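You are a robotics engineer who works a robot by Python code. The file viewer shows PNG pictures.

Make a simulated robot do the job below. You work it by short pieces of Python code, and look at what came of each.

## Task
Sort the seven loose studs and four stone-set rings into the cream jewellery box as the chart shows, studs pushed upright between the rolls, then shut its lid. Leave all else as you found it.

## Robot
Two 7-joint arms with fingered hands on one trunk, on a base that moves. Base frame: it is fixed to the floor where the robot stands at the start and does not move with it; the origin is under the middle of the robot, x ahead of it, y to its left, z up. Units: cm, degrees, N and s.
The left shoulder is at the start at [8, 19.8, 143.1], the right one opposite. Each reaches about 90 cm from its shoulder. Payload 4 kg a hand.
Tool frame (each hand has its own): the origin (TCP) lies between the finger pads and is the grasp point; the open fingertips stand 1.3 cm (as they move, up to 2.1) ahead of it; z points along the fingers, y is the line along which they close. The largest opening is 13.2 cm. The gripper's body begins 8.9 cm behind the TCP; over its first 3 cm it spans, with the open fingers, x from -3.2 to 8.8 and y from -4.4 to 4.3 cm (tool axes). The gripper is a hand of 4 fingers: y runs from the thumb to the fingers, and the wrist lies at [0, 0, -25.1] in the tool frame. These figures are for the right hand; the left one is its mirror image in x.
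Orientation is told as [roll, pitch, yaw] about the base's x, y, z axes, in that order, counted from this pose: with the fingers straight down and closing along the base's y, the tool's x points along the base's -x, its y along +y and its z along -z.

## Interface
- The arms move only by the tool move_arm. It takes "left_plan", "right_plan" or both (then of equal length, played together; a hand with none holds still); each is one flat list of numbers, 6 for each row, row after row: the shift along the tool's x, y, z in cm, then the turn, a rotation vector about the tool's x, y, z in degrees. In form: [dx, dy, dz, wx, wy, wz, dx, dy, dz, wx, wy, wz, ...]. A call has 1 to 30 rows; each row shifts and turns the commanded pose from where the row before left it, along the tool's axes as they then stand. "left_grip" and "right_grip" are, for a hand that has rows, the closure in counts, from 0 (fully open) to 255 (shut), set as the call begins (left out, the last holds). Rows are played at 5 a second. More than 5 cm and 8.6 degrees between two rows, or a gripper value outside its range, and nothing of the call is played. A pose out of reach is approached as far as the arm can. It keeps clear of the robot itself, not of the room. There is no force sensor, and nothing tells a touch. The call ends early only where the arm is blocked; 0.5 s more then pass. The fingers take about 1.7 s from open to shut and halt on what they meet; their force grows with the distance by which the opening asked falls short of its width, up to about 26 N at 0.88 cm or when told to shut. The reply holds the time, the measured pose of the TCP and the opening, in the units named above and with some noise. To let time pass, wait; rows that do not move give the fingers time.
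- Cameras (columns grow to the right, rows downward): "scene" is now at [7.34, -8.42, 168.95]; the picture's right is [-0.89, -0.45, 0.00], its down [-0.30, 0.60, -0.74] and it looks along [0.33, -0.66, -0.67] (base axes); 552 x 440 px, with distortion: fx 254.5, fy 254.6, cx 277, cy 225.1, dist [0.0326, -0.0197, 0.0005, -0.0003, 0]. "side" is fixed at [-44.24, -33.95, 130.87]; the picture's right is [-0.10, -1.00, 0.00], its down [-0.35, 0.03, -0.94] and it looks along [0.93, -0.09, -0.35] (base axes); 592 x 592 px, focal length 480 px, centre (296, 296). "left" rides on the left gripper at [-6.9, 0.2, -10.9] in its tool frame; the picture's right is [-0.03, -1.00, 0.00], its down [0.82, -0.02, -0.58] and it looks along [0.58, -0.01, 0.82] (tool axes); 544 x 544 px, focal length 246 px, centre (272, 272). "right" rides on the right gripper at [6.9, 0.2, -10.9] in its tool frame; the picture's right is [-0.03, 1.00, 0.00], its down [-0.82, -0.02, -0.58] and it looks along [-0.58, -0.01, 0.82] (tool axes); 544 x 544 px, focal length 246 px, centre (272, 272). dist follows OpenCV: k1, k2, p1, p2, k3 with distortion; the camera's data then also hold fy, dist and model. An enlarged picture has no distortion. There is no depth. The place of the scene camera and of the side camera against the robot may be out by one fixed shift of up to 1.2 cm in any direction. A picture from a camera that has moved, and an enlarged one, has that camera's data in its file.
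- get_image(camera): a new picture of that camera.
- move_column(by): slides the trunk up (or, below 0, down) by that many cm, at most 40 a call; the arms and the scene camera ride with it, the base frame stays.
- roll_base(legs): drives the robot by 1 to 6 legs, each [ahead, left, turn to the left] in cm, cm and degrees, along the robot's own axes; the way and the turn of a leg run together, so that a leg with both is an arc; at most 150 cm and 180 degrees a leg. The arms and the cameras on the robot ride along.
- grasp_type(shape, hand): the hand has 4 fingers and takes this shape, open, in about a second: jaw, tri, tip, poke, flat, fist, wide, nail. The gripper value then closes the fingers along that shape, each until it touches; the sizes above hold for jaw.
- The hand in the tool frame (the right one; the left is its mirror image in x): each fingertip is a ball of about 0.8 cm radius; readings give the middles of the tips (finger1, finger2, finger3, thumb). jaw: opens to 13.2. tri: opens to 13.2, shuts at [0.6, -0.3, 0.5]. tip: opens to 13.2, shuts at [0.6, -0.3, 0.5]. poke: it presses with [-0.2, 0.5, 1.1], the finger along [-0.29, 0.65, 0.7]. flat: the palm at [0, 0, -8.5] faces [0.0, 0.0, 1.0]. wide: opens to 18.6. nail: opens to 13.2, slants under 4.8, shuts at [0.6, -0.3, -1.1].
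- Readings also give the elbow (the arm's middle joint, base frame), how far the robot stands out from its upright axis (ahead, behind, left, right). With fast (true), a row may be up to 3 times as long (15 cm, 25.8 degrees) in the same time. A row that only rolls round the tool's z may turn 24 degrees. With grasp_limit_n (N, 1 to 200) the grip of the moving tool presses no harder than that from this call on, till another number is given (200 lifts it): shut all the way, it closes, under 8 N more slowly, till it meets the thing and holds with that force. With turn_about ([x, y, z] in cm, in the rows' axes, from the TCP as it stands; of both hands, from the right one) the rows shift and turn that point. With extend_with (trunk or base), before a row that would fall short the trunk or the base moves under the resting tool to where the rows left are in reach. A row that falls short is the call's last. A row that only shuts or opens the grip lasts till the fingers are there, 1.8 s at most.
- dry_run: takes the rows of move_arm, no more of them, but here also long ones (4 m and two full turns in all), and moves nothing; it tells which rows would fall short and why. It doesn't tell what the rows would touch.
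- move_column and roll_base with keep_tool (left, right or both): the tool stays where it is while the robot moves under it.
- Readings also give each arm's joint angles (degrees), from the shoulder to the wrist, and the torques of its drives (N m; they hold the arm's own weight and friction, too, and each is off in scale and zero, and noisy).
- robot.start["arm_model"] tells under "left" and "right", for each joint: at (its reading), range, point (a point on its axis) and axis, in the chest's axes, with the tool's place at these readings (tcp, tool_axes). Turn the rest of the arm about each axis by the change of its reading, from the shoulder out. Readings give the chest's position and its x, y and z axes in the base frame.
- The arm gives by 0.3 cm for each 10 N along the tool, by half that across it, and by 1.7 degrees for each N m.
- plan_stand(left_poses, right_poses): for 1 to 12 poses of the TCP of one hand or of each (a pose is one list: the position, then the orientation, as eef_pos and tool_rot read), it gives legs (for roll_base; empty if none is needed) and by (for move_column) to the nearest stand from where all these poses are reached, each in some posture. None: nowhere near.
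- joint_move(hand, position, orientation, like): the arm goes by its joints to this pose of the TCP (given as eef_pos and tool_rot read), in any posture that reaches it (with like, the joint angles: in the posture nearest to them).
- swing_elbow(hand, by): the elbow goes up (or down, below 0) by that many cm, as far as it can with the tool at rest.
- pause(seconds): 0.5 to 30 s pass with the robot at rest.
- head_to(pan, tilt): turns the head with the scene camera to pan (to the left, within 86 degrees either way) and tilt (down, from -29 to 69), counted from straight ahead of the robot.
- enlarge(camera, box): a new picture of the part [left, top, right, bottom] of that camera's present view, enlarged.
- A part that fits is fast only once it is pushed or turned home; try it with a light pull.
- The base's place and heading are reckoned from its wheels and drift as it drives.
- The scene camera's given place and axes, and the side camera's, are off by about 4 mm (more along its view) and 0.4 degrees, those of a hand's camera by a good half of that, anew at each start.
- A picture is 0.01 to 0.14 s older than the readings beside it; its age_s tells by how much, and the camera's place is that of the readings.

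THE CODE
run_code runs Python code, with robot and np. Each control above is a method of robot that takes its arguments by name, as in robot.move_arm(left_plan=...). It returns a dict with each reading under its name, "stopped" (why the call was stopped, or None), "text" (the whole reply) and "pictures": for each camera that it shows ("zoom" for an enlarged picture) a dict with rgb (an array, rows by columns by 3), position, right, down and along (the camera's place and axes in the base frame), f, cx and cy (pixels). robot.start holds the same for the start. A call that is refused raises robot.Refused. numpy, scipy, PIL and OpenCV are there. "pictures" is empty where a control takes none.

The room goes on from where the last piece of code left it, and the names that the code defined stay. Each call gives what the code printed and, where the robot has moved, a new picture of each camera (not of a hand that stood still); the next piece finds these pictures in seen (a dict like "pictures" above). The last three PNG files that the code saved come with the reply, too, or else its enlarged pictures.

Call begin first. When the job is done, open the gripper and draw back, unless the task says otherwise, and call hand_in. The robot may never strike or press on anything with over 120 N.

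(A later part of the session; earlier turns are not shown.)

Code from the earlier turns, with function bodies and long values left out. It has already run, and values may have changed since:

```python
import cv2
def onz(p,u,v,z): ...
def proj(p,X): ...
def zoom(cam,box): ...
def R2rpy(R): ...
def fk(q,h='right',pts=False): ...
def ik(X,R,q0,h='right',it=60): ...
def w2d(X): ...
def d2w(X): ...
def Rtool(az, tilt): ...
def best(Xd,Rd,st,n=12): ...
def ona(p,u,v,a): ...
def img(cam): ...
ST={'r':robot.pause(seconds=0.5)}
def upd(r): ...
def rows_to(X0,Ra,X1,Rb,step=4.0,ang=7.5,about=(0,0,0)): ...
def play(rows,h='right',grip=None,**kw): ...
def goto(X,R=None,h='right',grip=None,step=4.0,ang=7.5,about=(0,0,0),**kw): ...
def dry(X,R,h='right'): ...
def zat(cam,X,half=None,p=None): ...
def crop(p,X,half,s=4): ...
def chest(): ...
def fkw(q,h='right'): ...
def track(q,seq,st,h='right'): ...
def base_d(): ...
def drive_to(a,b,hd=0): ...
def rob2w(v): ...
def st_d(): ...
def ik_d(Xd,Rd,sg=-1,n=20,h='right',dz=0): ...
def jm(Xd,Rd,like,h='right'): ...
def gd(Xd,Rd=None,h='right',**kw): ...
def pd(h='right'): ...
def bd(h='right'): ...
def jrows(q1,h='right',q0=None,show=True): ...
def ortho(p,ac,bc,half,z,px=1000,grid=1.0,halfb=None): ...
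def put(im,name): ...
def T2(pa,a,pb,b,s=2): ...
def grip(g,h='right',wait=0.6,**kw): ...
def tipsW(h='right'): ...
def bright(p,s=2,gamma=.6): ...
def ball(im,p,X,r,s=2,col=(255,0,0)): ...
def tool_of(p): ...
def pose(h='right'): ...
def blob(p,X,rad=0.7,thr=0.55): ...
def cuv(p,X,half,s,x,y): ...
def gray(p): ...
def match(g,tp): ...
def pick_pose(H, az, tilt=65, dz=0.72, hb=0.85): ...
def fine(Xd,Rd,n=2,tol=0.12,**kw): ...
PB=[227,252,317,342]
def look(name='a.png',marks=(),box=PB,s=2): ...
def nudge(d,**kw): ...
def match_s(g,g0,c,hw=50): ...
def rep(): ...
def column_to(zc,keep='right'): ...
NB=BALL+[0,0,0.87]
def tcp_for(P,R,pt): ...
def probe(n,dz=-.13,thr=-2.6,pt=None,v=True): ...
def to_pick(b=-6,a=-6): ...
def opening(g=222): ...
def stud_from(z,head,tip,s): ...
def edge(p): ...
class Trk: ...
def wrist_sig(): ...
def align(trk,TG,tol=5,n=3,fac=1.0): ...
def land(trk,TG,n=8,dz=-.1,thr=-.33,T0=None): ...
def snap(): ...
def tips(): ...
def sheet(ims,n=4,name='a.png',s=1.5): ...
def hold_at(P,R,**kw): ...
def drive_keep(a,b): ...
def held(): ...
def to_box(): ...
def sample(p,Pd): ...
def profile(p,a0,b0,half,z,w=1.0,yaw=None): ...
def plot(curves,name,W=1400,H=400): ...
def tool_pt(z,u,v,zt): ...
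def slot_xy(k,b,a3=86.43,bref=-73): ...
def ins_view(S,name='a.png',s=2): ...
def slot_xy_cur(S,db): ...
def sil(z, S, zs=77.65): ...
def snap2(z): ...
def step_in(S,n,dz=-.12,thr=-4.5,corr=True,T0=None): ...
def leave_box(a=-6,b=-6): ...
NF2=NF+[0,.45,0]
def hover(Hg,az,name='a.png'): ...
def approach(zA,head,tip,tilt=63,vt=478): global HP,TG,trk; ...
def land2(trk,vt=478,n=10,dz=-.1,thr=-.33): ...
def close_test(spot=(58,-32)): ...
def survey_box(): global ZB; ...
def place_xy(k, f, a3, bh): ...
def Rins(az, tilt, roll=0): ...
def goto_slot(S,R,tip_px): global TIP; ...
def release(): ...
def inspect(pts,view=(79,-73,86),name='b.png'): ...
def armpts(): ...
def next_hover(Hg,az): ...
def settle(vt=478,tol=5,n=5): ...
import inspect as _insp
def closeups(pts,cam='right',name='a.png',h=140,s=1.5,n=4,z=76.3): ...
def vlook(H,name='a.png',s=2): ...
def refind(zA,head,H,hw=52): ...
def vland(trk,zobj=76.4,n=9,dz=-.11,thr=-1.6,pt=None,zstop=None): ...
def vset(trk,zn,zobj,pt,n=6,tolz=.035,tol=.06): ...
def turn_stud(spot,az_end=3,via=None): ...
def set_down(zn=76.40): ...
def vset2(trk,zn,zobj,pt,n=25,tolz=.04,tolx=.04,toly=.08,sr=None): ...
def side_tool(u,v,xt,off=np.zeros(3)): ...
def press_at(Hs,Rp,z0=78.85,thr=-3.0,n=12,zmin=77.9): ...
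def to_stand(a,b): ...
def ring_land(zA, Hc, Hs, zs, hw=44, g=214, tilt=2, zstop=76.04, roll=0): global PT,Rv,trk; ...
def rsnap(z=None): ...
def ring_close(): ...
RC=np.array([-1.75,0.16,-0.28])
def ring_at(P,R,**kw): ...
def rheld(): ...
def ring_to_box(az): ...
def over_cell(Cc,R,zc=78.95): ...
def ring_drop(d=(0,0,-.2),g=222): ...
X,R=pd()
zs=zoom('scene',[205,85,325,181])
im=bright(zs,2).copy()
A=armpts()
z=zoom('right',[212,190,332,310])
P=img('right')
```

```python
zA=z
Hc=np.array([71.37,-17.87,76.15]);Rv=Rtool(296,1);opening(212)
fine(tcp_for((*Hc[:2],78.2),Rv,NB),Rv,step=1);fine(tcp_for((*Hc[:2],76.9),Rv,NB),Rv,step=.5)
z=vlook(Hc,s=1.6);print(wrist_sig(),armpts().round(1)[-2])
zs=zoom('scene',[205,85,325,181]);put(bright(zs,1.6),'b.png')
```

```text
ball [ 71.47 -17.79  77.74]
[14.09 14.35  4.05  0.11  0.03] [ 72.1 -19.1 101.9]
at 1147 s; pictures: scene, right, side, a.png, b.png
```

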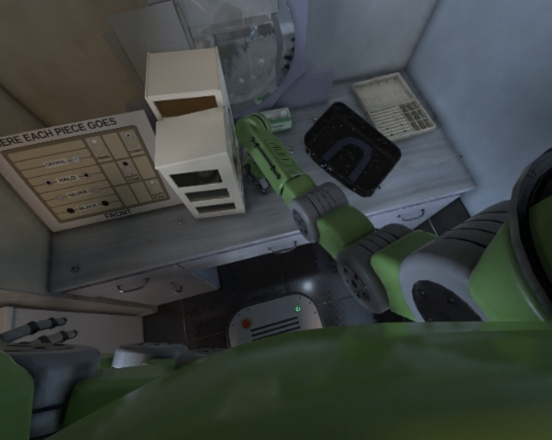

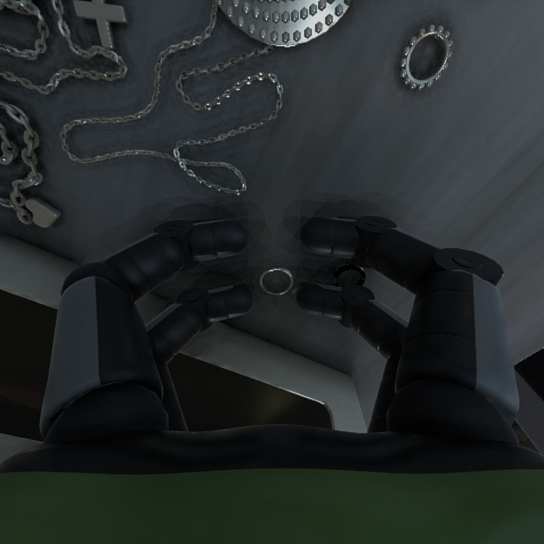

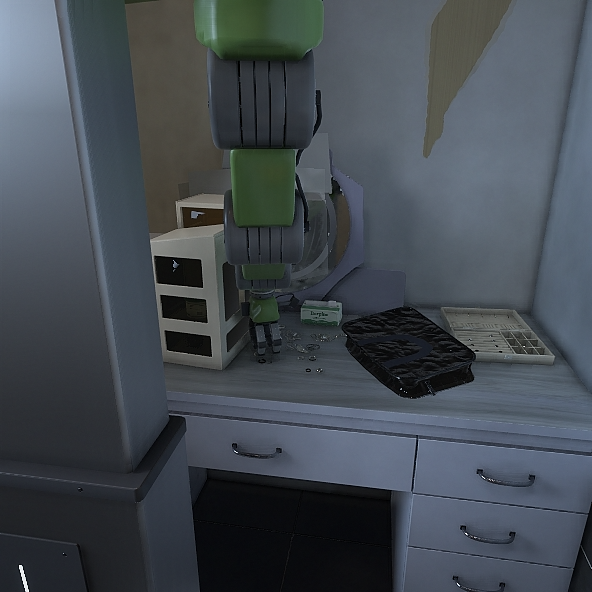

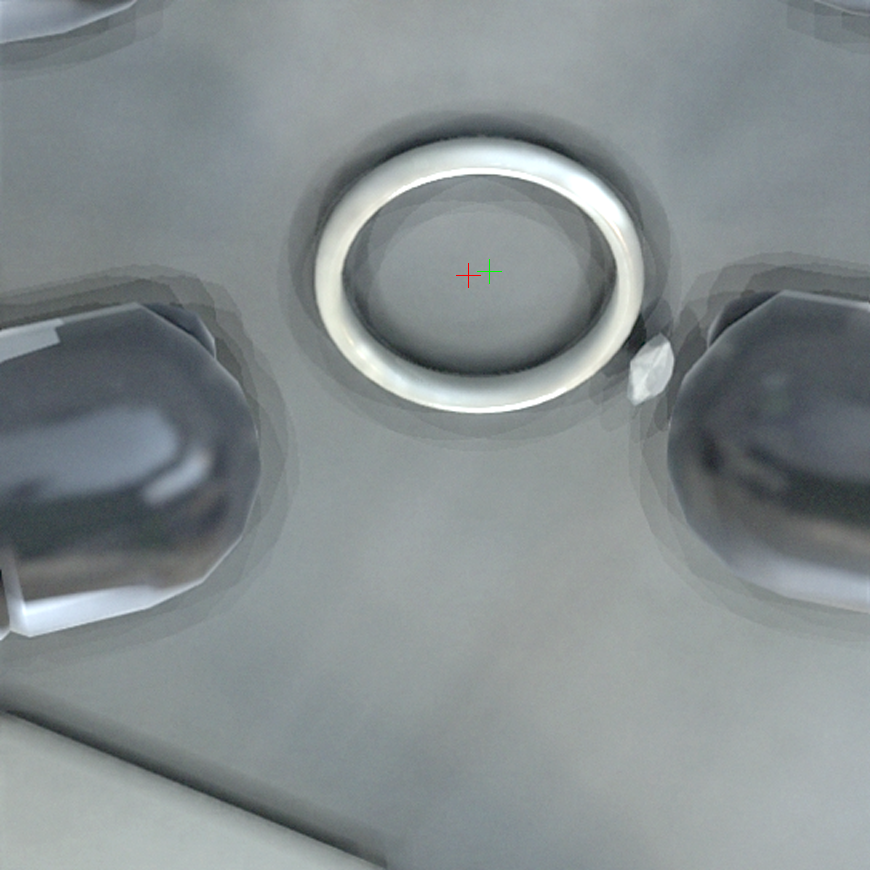

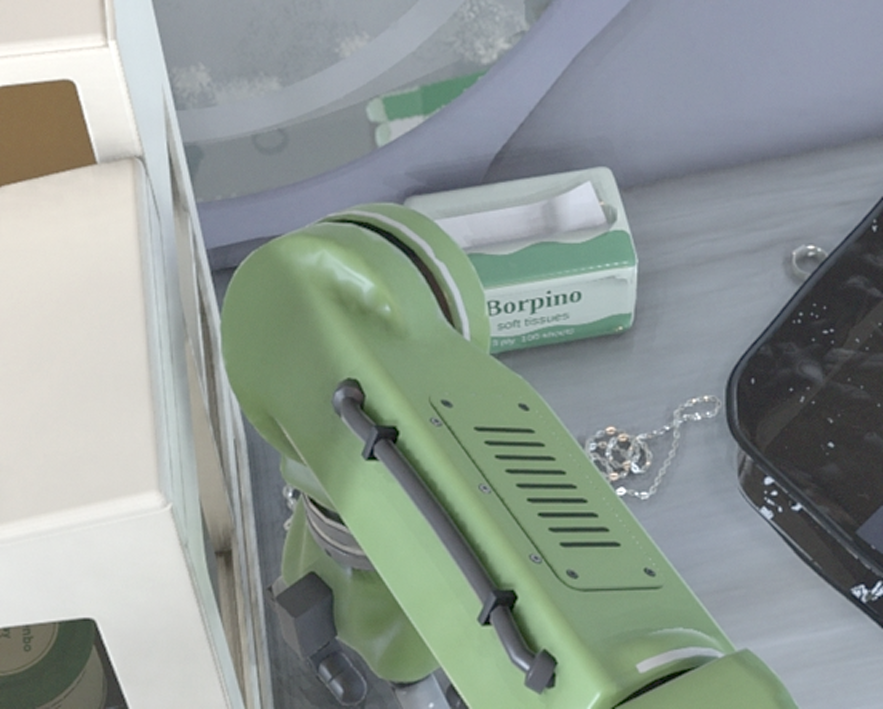

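```python
trk=Trk(z,(599,344),104);PT=NB.copy()
print(vland(trk,zobj=76.12,pt=PT,dz=-.11,zstop=75.99,n=12));z=vlook(Hc,s=1.6)
```

```text
nail z 76.57 76.63 e [ 0.09 -0.06] [573. 359.] 1.012 0.99 [-0.47  0.58  0.17 -0.13 -0.03] 0.3
nail z 76.5 76.55 e [-0.03  0.01] [590. 389.] 1.012 0.99 [-0.43  0.47  0.41 -0.02 -0.18] 0.4
nail z 76.5 76.56 e [-0.01  0.02] [585. 387.] 1.012 0.99 [-0.01 -0.2   0.27 -0.01 -0.07] 0.1
nail z 76.34 76.4 e [ 0.05 -0.  ] [576. 401.] 1.016 0.98 [ 0.68 -0.49 -0.47 -0.06  0.06] -0.3
nail z 76.32 76.37 e [0.07 0.08] [565. 415.] 1.02 0.97 [-0.02 -0.66 -0.24 -0.06  0.01] -0.9
nail z 75.96 76.01 e [ 0.07 -0.04] [576. 446.] 1.032 0.97 [-0.28  0.5   0.19 -0.03 -0.08] 0.4
True
ball [ 71.31 -17.88  76.82]
at 1150 s; pictures: scene, right, side, a.png
```

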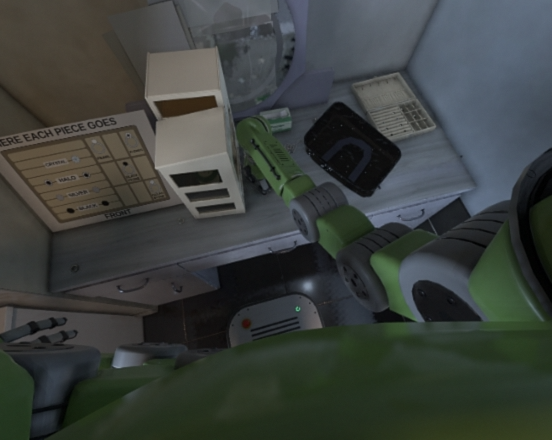

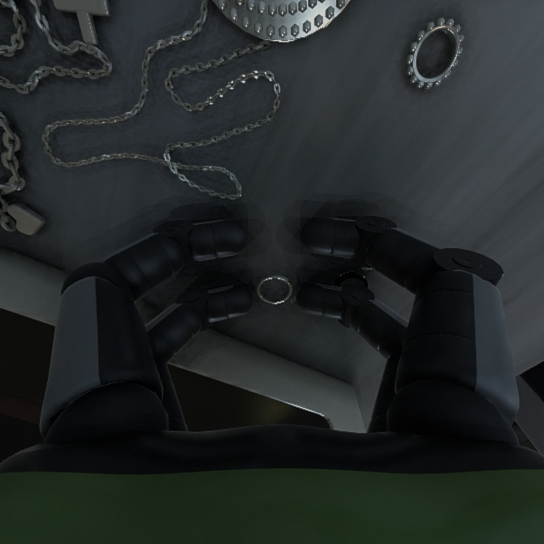

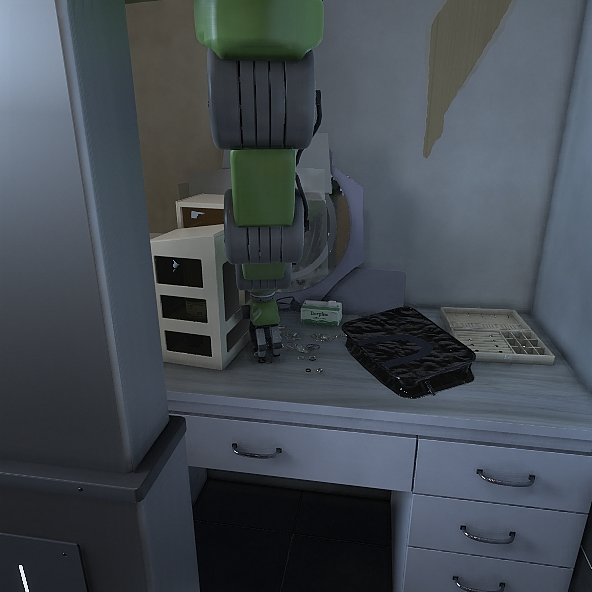

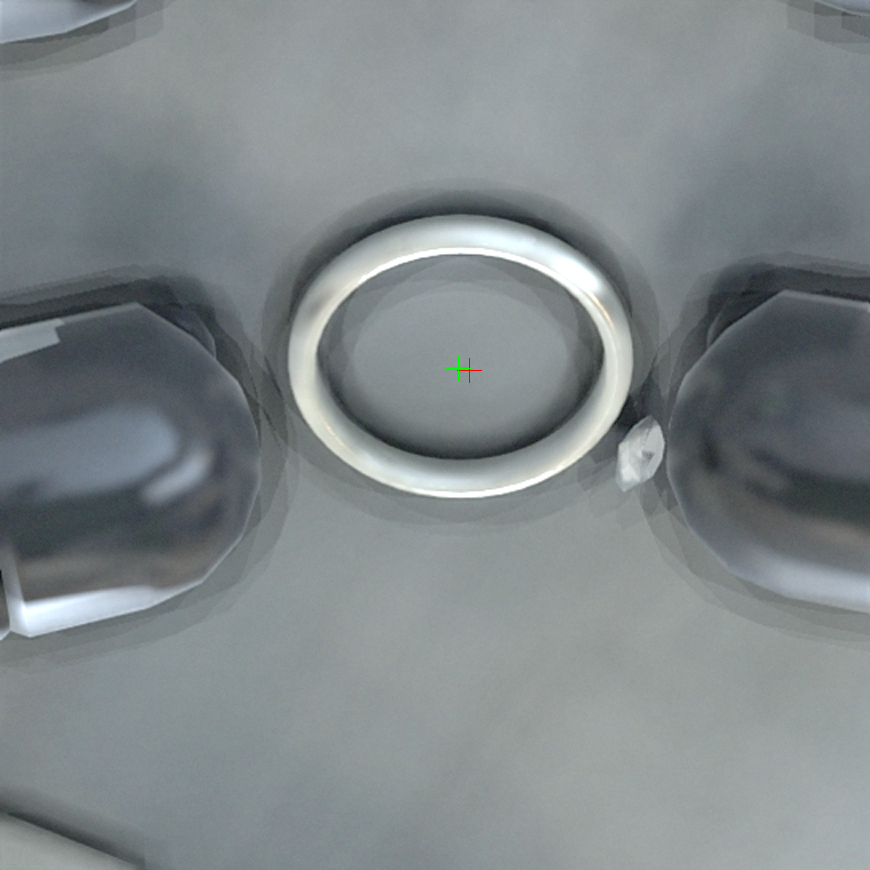

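```python
ims=[rsnap()]
grip(227,grasp_limit_n=5,wait=.8);ims.append(rsnap());print(tips(),wrist_sig());sheet(ims,2,s=2)
```

```text
[[1.75, 1.53, -1.07], [-1.72, 1.54, -1.09], [-1.85, -1.47, -1.03], [1.78, -1.54, -1.04]] [13.68 14.53  3.99  0.03 -0.1 ]
at 1152 s; pictures: scene, right, side, a.png
```

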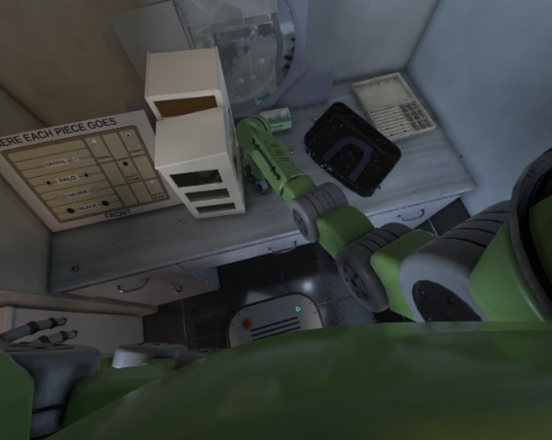

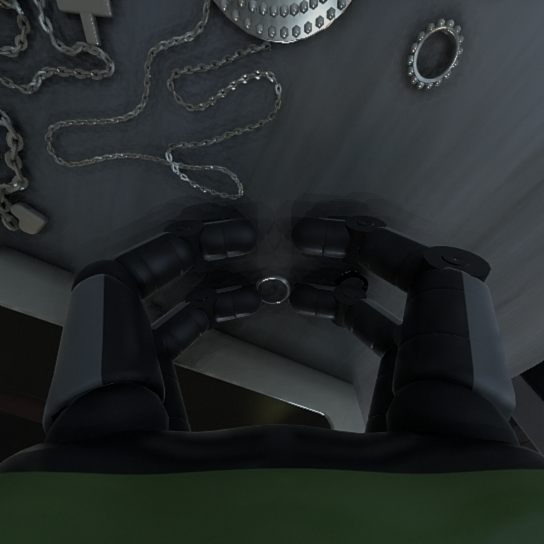

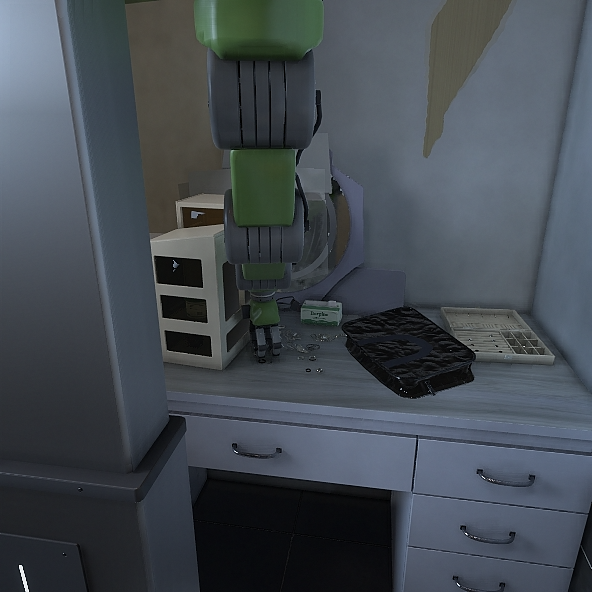

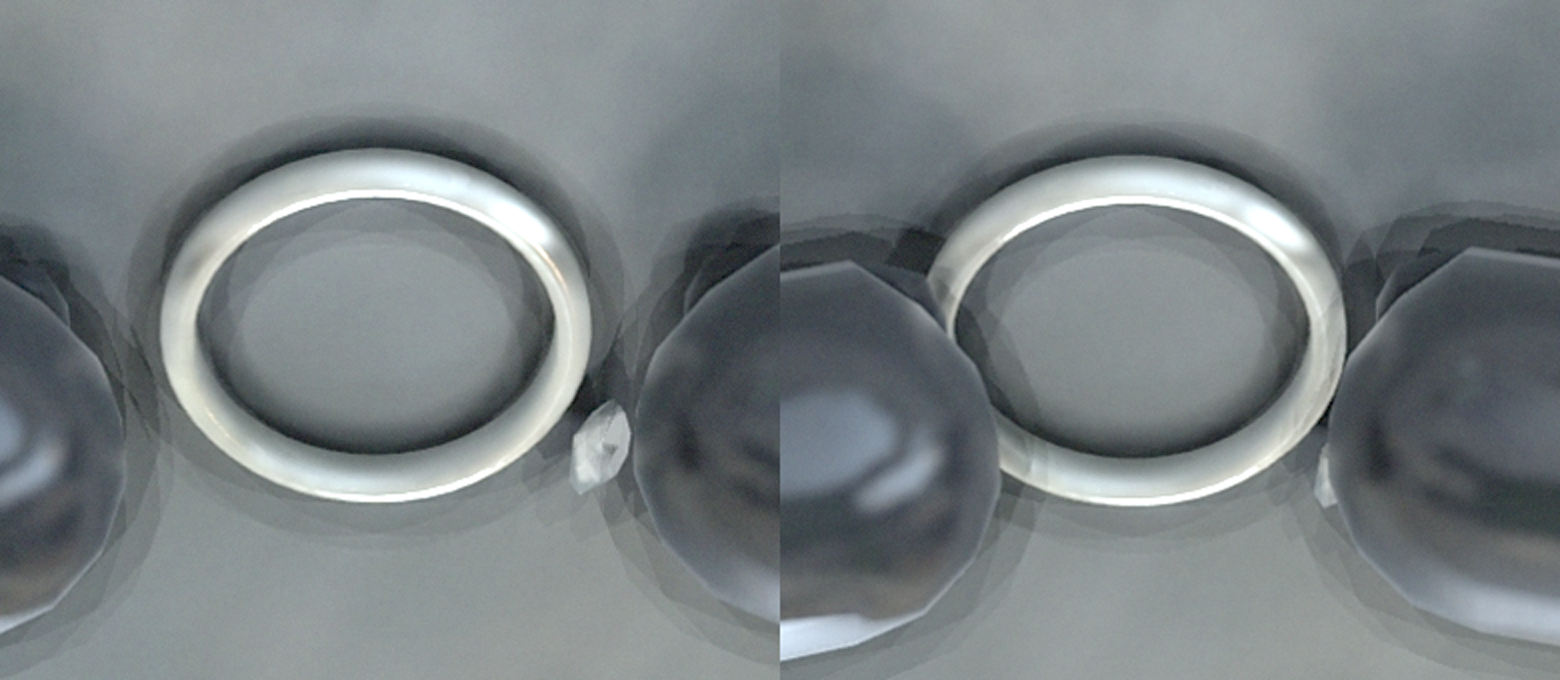

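```python
ims=[rsnap()]
print(tips())
grip(233,grasp_limit_n=5,wait=1.0);ims.append(rsnap());print(tips())
sheet(ims,2,s=1.8)
```

```text
[[1.75, 1.53, -1.07], [-1.72, 1.54, -1.09], [-1.85, -1.47, -1.03], [1.78, -1.54, -1.04]]
[[1.71, 1.33, -1.11], [-1.78, 1.36, -1.07], [-1.77, -1.29, -1.06], [1.81, -1.34, -1.14]]
at 1154 s; pictures: scene, side, a.png
```

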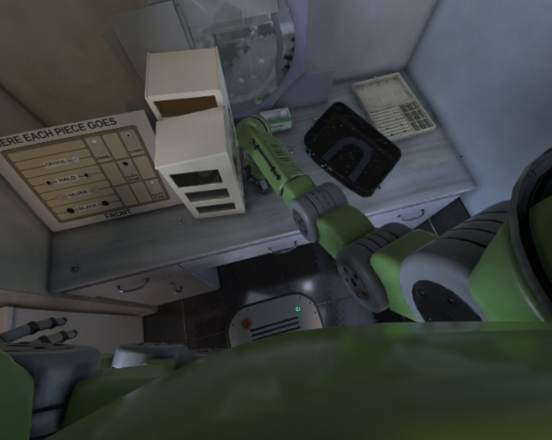

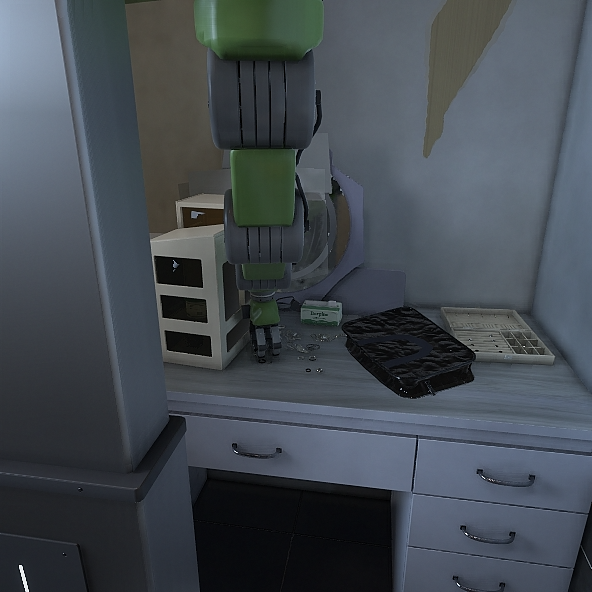

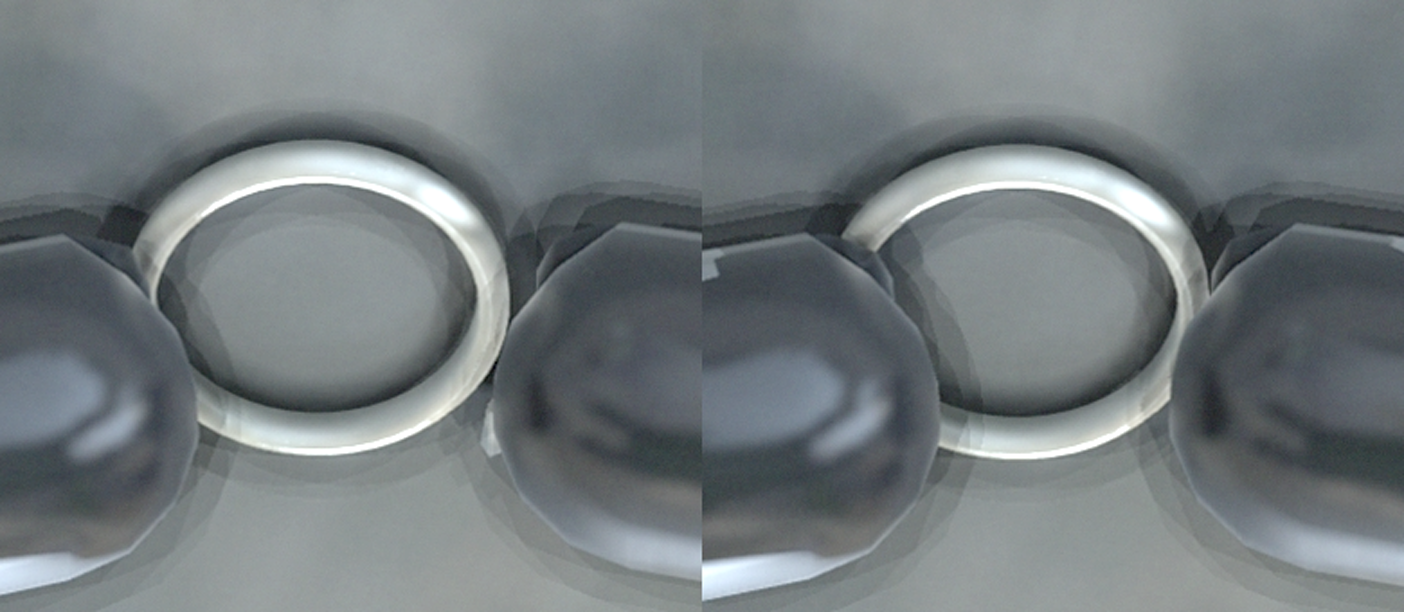

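```python
grip(214,wait=1.0);ims=[rsnap()];print(tips())
X,R=pd();print((X+R@NB).round(2),(X+R@NF2).round(2),NB,NF2,R.round(3))
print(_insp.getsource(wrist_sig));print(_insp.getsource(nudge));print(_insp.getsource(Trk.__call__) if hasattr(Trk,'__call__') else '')
sheet(ims,1,s=1.8)
```

```text
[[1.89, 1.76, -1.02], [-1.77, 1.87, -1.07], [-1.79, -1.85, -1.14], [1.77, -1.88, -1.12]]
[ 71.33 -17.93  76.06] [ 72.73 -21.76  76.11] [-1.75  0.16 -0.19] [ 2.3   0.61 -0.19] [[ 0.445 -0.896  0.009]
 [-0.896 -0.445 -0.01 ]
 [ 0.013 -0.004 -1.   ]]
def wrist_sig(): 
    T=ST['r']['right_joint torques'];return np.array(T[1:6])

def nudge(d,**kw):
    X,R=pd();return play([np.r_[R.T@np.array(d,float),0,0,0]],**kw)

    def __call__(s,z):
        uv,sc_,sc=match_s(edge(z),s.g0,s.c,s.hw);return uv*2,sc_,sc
at 1155 s; pictures: scene, right, side, a.png
```

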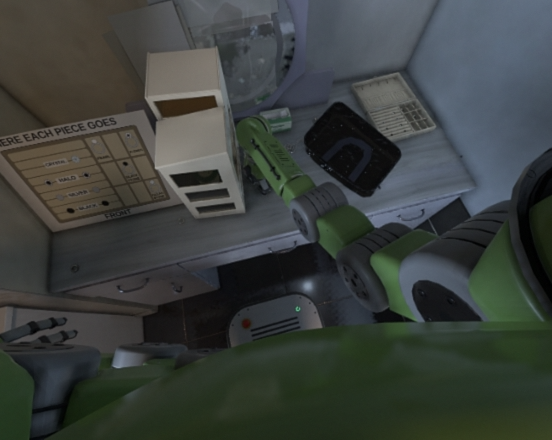

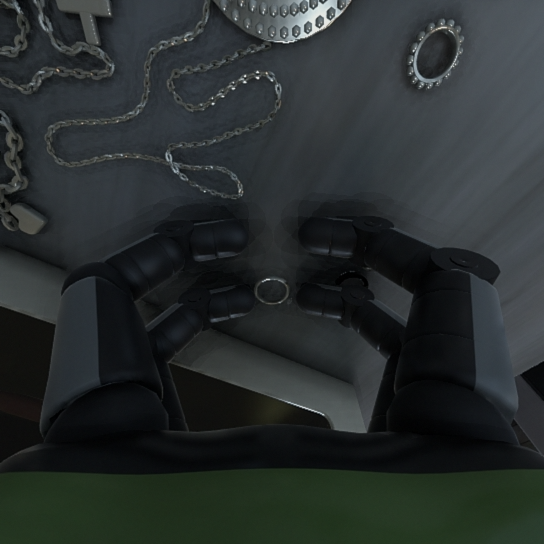

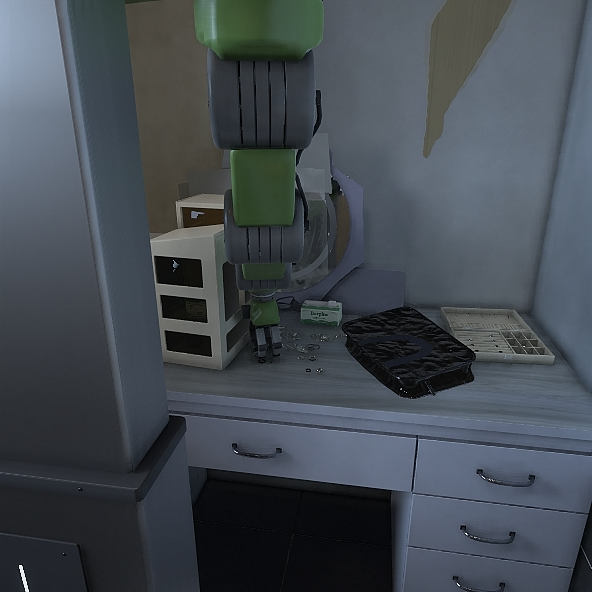

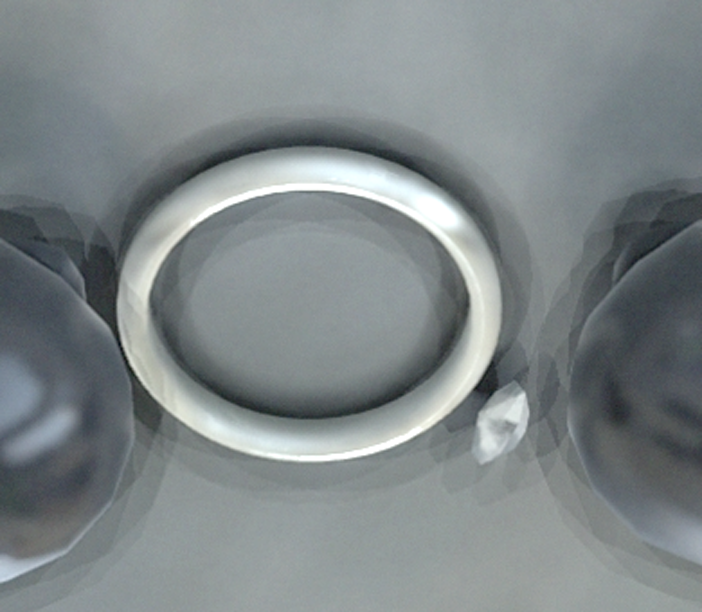

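```python
def ringfit(z,show=False):
    # ring outline in a PB zoom: returns the bright blob's ellipse
    g=cv2.cvtColor(z['rgb'],cv2.COLOR_RGB2GRAY).astype(float)
    g=cv2.GaussianBlur(g,(0,0),1.2)
    return g
z0=zoom('right',PB);print(z0['rgb'].shape)
Ts=[wrist_sig()]
tpl=cv2.cvtColor(z0['rgb'],cv2.COLOR_RGB2GRAY)[130:200,200:340].astype(np.float32)
def loc(z):
    g=cv2.cvtColor(z['rgb'],cv2.COLOR_RGB2GRAY).astype(np.float32)
    m=cv2.matchTemplate(g,tpl,cv2.TM_CCOEFF_NORMED);_,v,_,p=cv2.minMaxLoc(m);return p,round(v,2)
print(loc(z0),Ts[0])
for i in range(5):
    nudge((0,0,-.07));z=zoom('right',PB);X,R=pd();d=wrist_sig()-np.median(Ts,axis=0);Ts.append(wrist_sig())
    print((X+R@NB).round(2),loc(z),d.round(2),d[:3].sum().round(2),np.array(tips())[:,2])
    if d[:3].sum()<-1.6:break
put(bright(z,1.6),'a.png')
```

```text
(544, 544, 3)
((200, 130), 1.0) [ 1.376e+01  1.481e+01  3.970e+00  1.000e-02 -7.000e-02]
[ 71.35 -18.1   75.93] ((201, 143), 0.98) [ 0.42 -0.21  0.26  0.03  0.04] 0.47 [-1.02 -1.07 -1.14 -1.12]
[ 71.32 -18.07  75.95] ((195, 147), 0.99) [ 0.1   0.06 -0.02 -0.01  0.07] 0.15 [-1.02 -1.07 -1.14 -1.12]
[ 71.32 -18.08  75.9 ] ((193, 152), 0.97) [-1.01  0.06  0.08  0.04 -0.14] -0.87 [-1.02 -1.11 -1.14 -1.12]
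[ 71.35 -17.96  75.78] ((195, 148), 0.99) [-0.49 -1.31 -0.49  0.21 -0.01] -2.29 [-1.02 -1.11 -1.14 -1.12]
at 1158 s; pictures: scene, side, a.png
```

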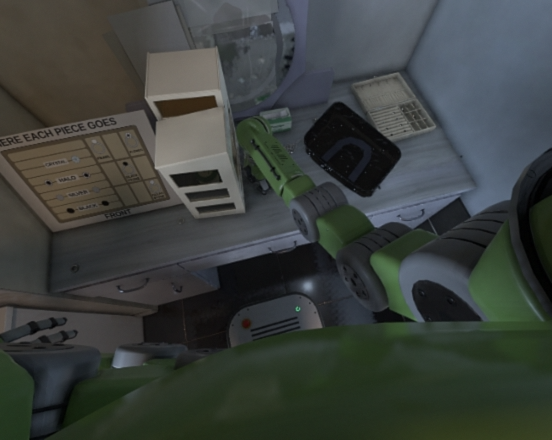

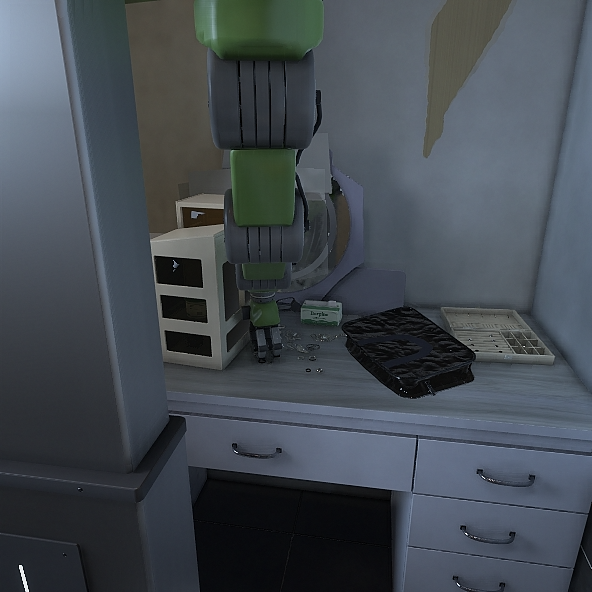

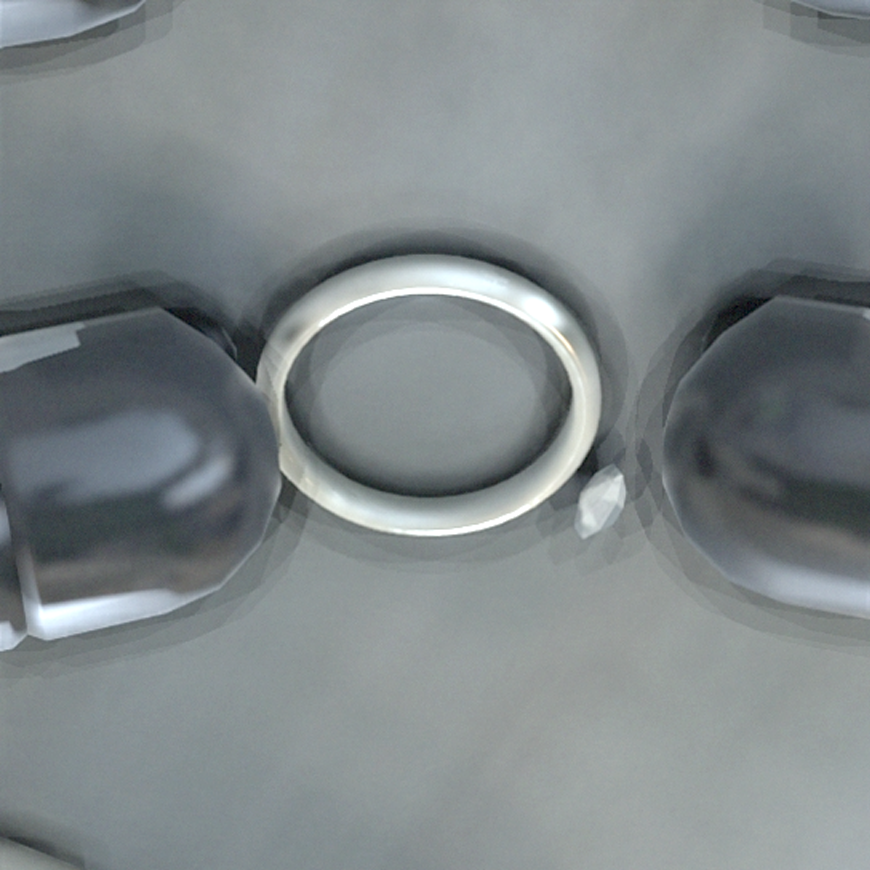

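```python
z=zoom('right',PB);X,R=tool_of(z)
for p in [NB+[0,-1,-.1],NB+[0,0,-.1],NB+[0,1,-.1],RC]:
    print((proj(z,X+R@p)*2*1.6).round(0))
ims=[rsnap(z)]
grip(224,grasp_limit_n=5,wait=.8);ims.append(rsnap());print(tips(),wrist_sig())
sheet(ims,2,s=1.8)
```

```text
[589. 724.]
[937. 717.]
[1286.  710.]
[937. 715.]
[[1.8, 1.56, -1.12], [-1.83, 1.66, -1.18], [-1.85, -1.56, -1.09], [1.78, -1.61, -1.04]] [12.86 13.16  3.72 -0.03 -0.15]
at 1159 s; pictures: scene, right, side, a.png
```

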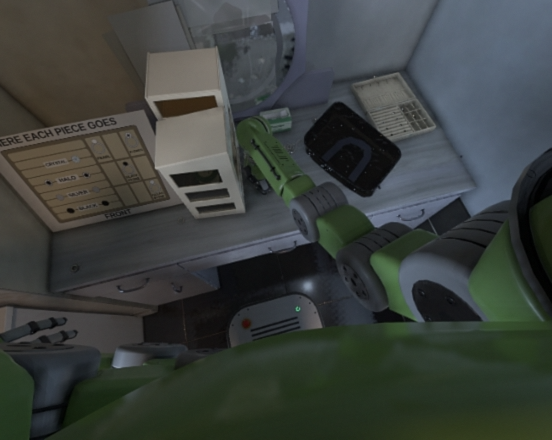

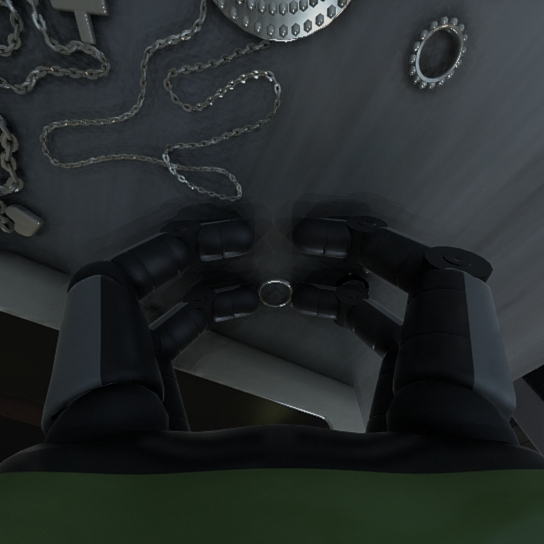

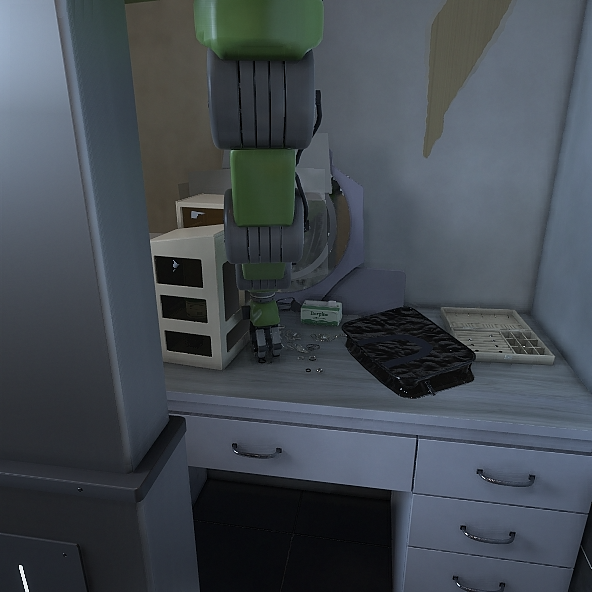

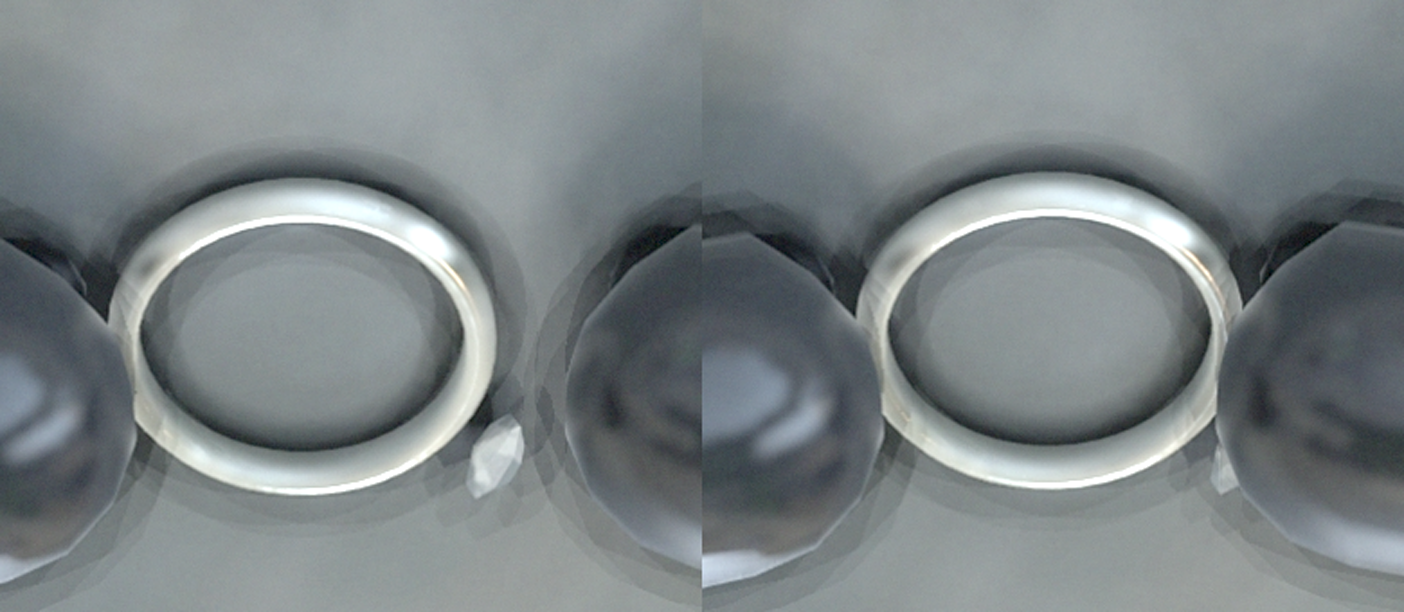

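```python
grip(216,wait=.6);X,R=pd();nudge(R@np.array([-.2,0,0])*[1,1,0]+[0,0,0.0]);z=zoom('right',PB);X,R=pd();print((X+R@NB).round(2),loc(z),wrist_sig())
ims=[rsnap(z)];sheet(ims,1,s=1.8)
```

```text
[ 71.3  -17.99  75.94] ((216, 133), 0.99) [12.8  13.45  3.87  0.26  0.08]
at 1161 s; pictures: scene, right, side, a.png
```

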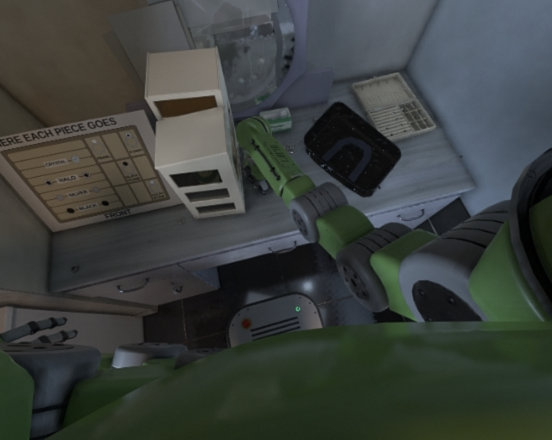

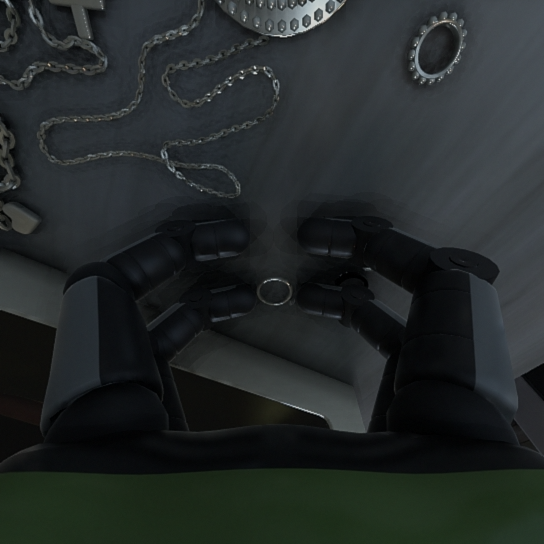

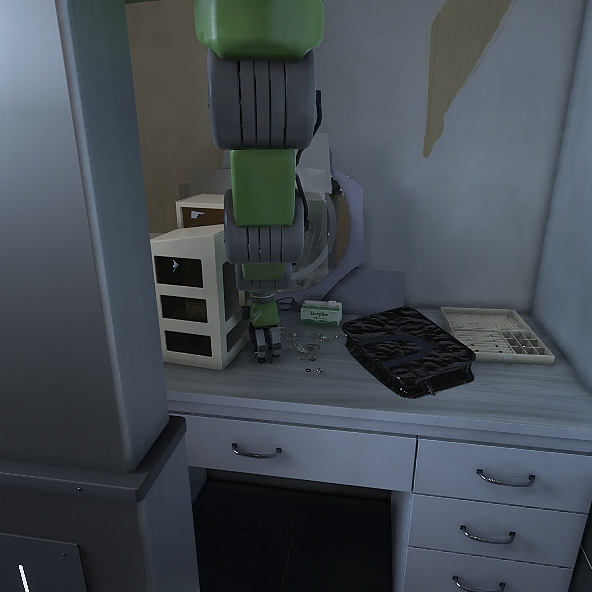

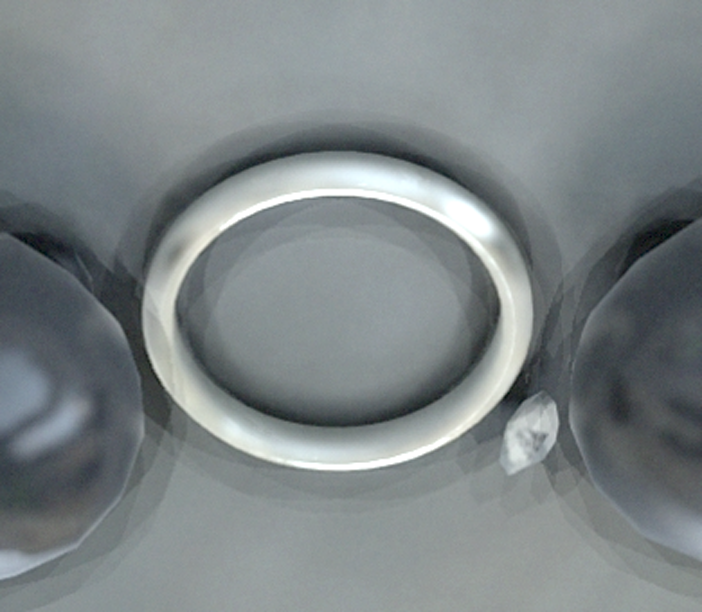

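```python
ims=[rsnap()]
grip(231,grasp_limit_n=5,wait=.8);ims.append(rsnap());print(tips(),wrist_sig())
sheet(ims,2,s=1.8)
```

```text
[[1.79, 1.07, -1.33], [-1.82, 1.46, -1.12], [-1.8, -1.48, -1.19], [1.79, -1.39, -1.26]] [13.34 14.32  3.68 -0.04 -0.12]
at 1163 s; pictures: scene, right, side, a.png
```

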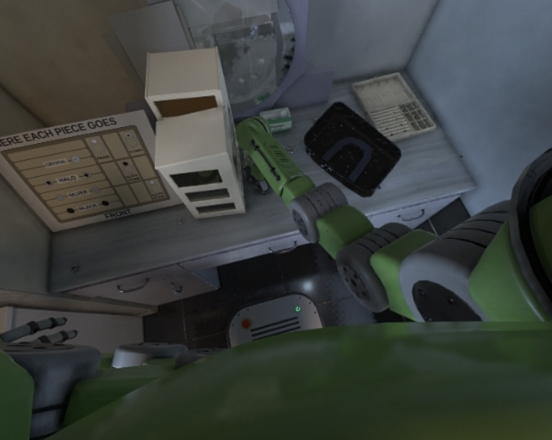

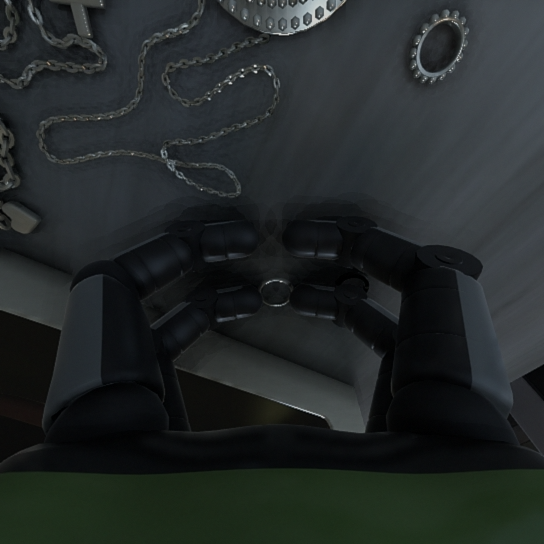

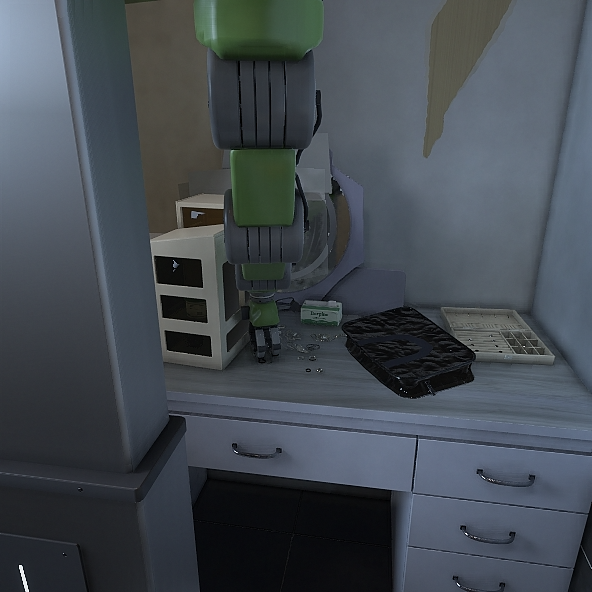

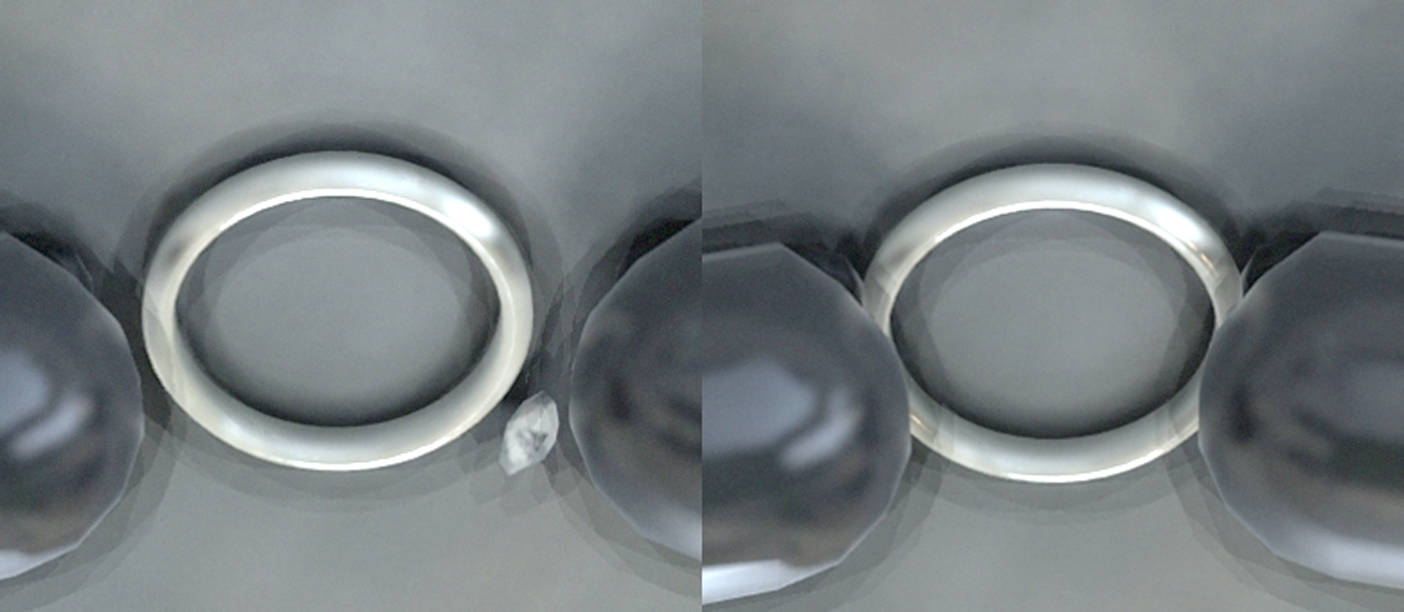

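```python
ring_close()
```

```text
[[1.79, 1.07, -1.33], [-1.82, 1.5, -1.17], [-1.8, -1.48, -1.19], [1.79, -1.39, -1.26]]
[[1.79, 1.07, -1.33], [-1.82, 1.5, -1.17], [-1.85, -1.47, -1.15], [1.79, -1.39, -1.26]]
at 1171 s; pictures: scene, right, side, a.png
```

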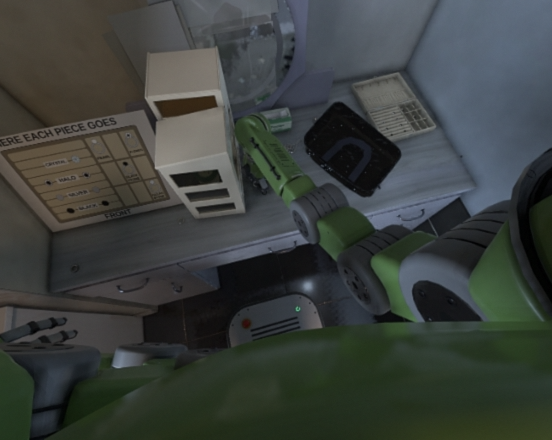

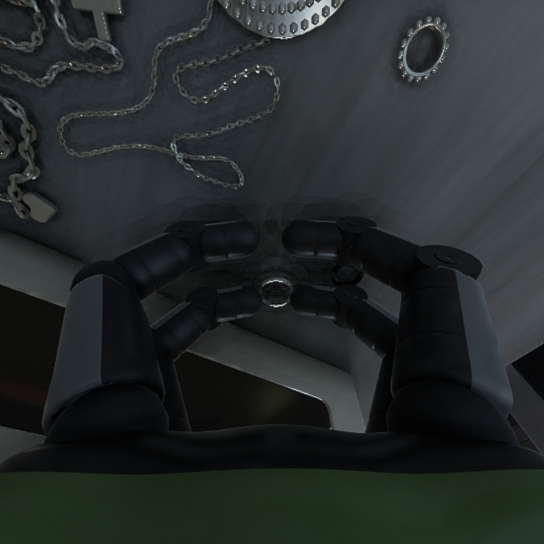

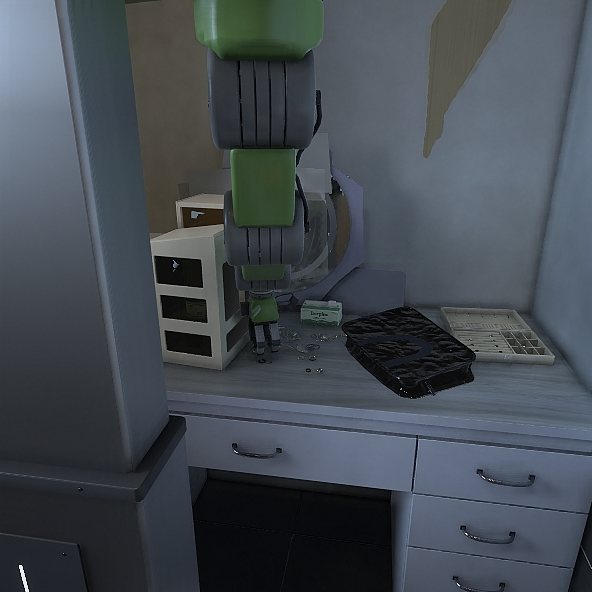

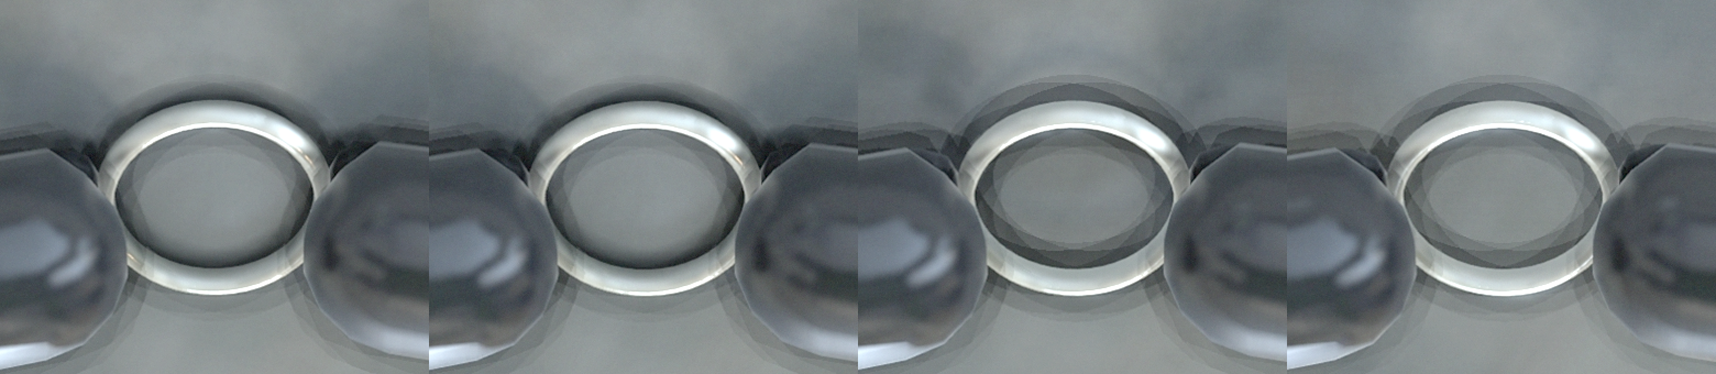

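```python
ims=[]
X,R=pd();gd(X+[0,0,1.2],R,step=.6);X,R=pd();P=X+R@RC;print(P.round(2))
ring_at((P[0]-2,P[1]-5,78.3),R,step=1.0);ims.append(rsnap());print(rheld())
ring_at((62,-33,78.3),R,step=1.5);ims.append(rsnap());print(rheld(),ST['r']['right_joint angles'] if 'right_joint angles' in ST['r'] else [k for k in ST['r']])
sheet(ims,2,s=1.2)
```

```text
[ 71.24 -17.64  78.37]
True
True [3.6, -10.9, 43.9, 62.1, 38.0, -115.7, -171.5]
at 1179 s; pictures: scene, right, side, a.png
```

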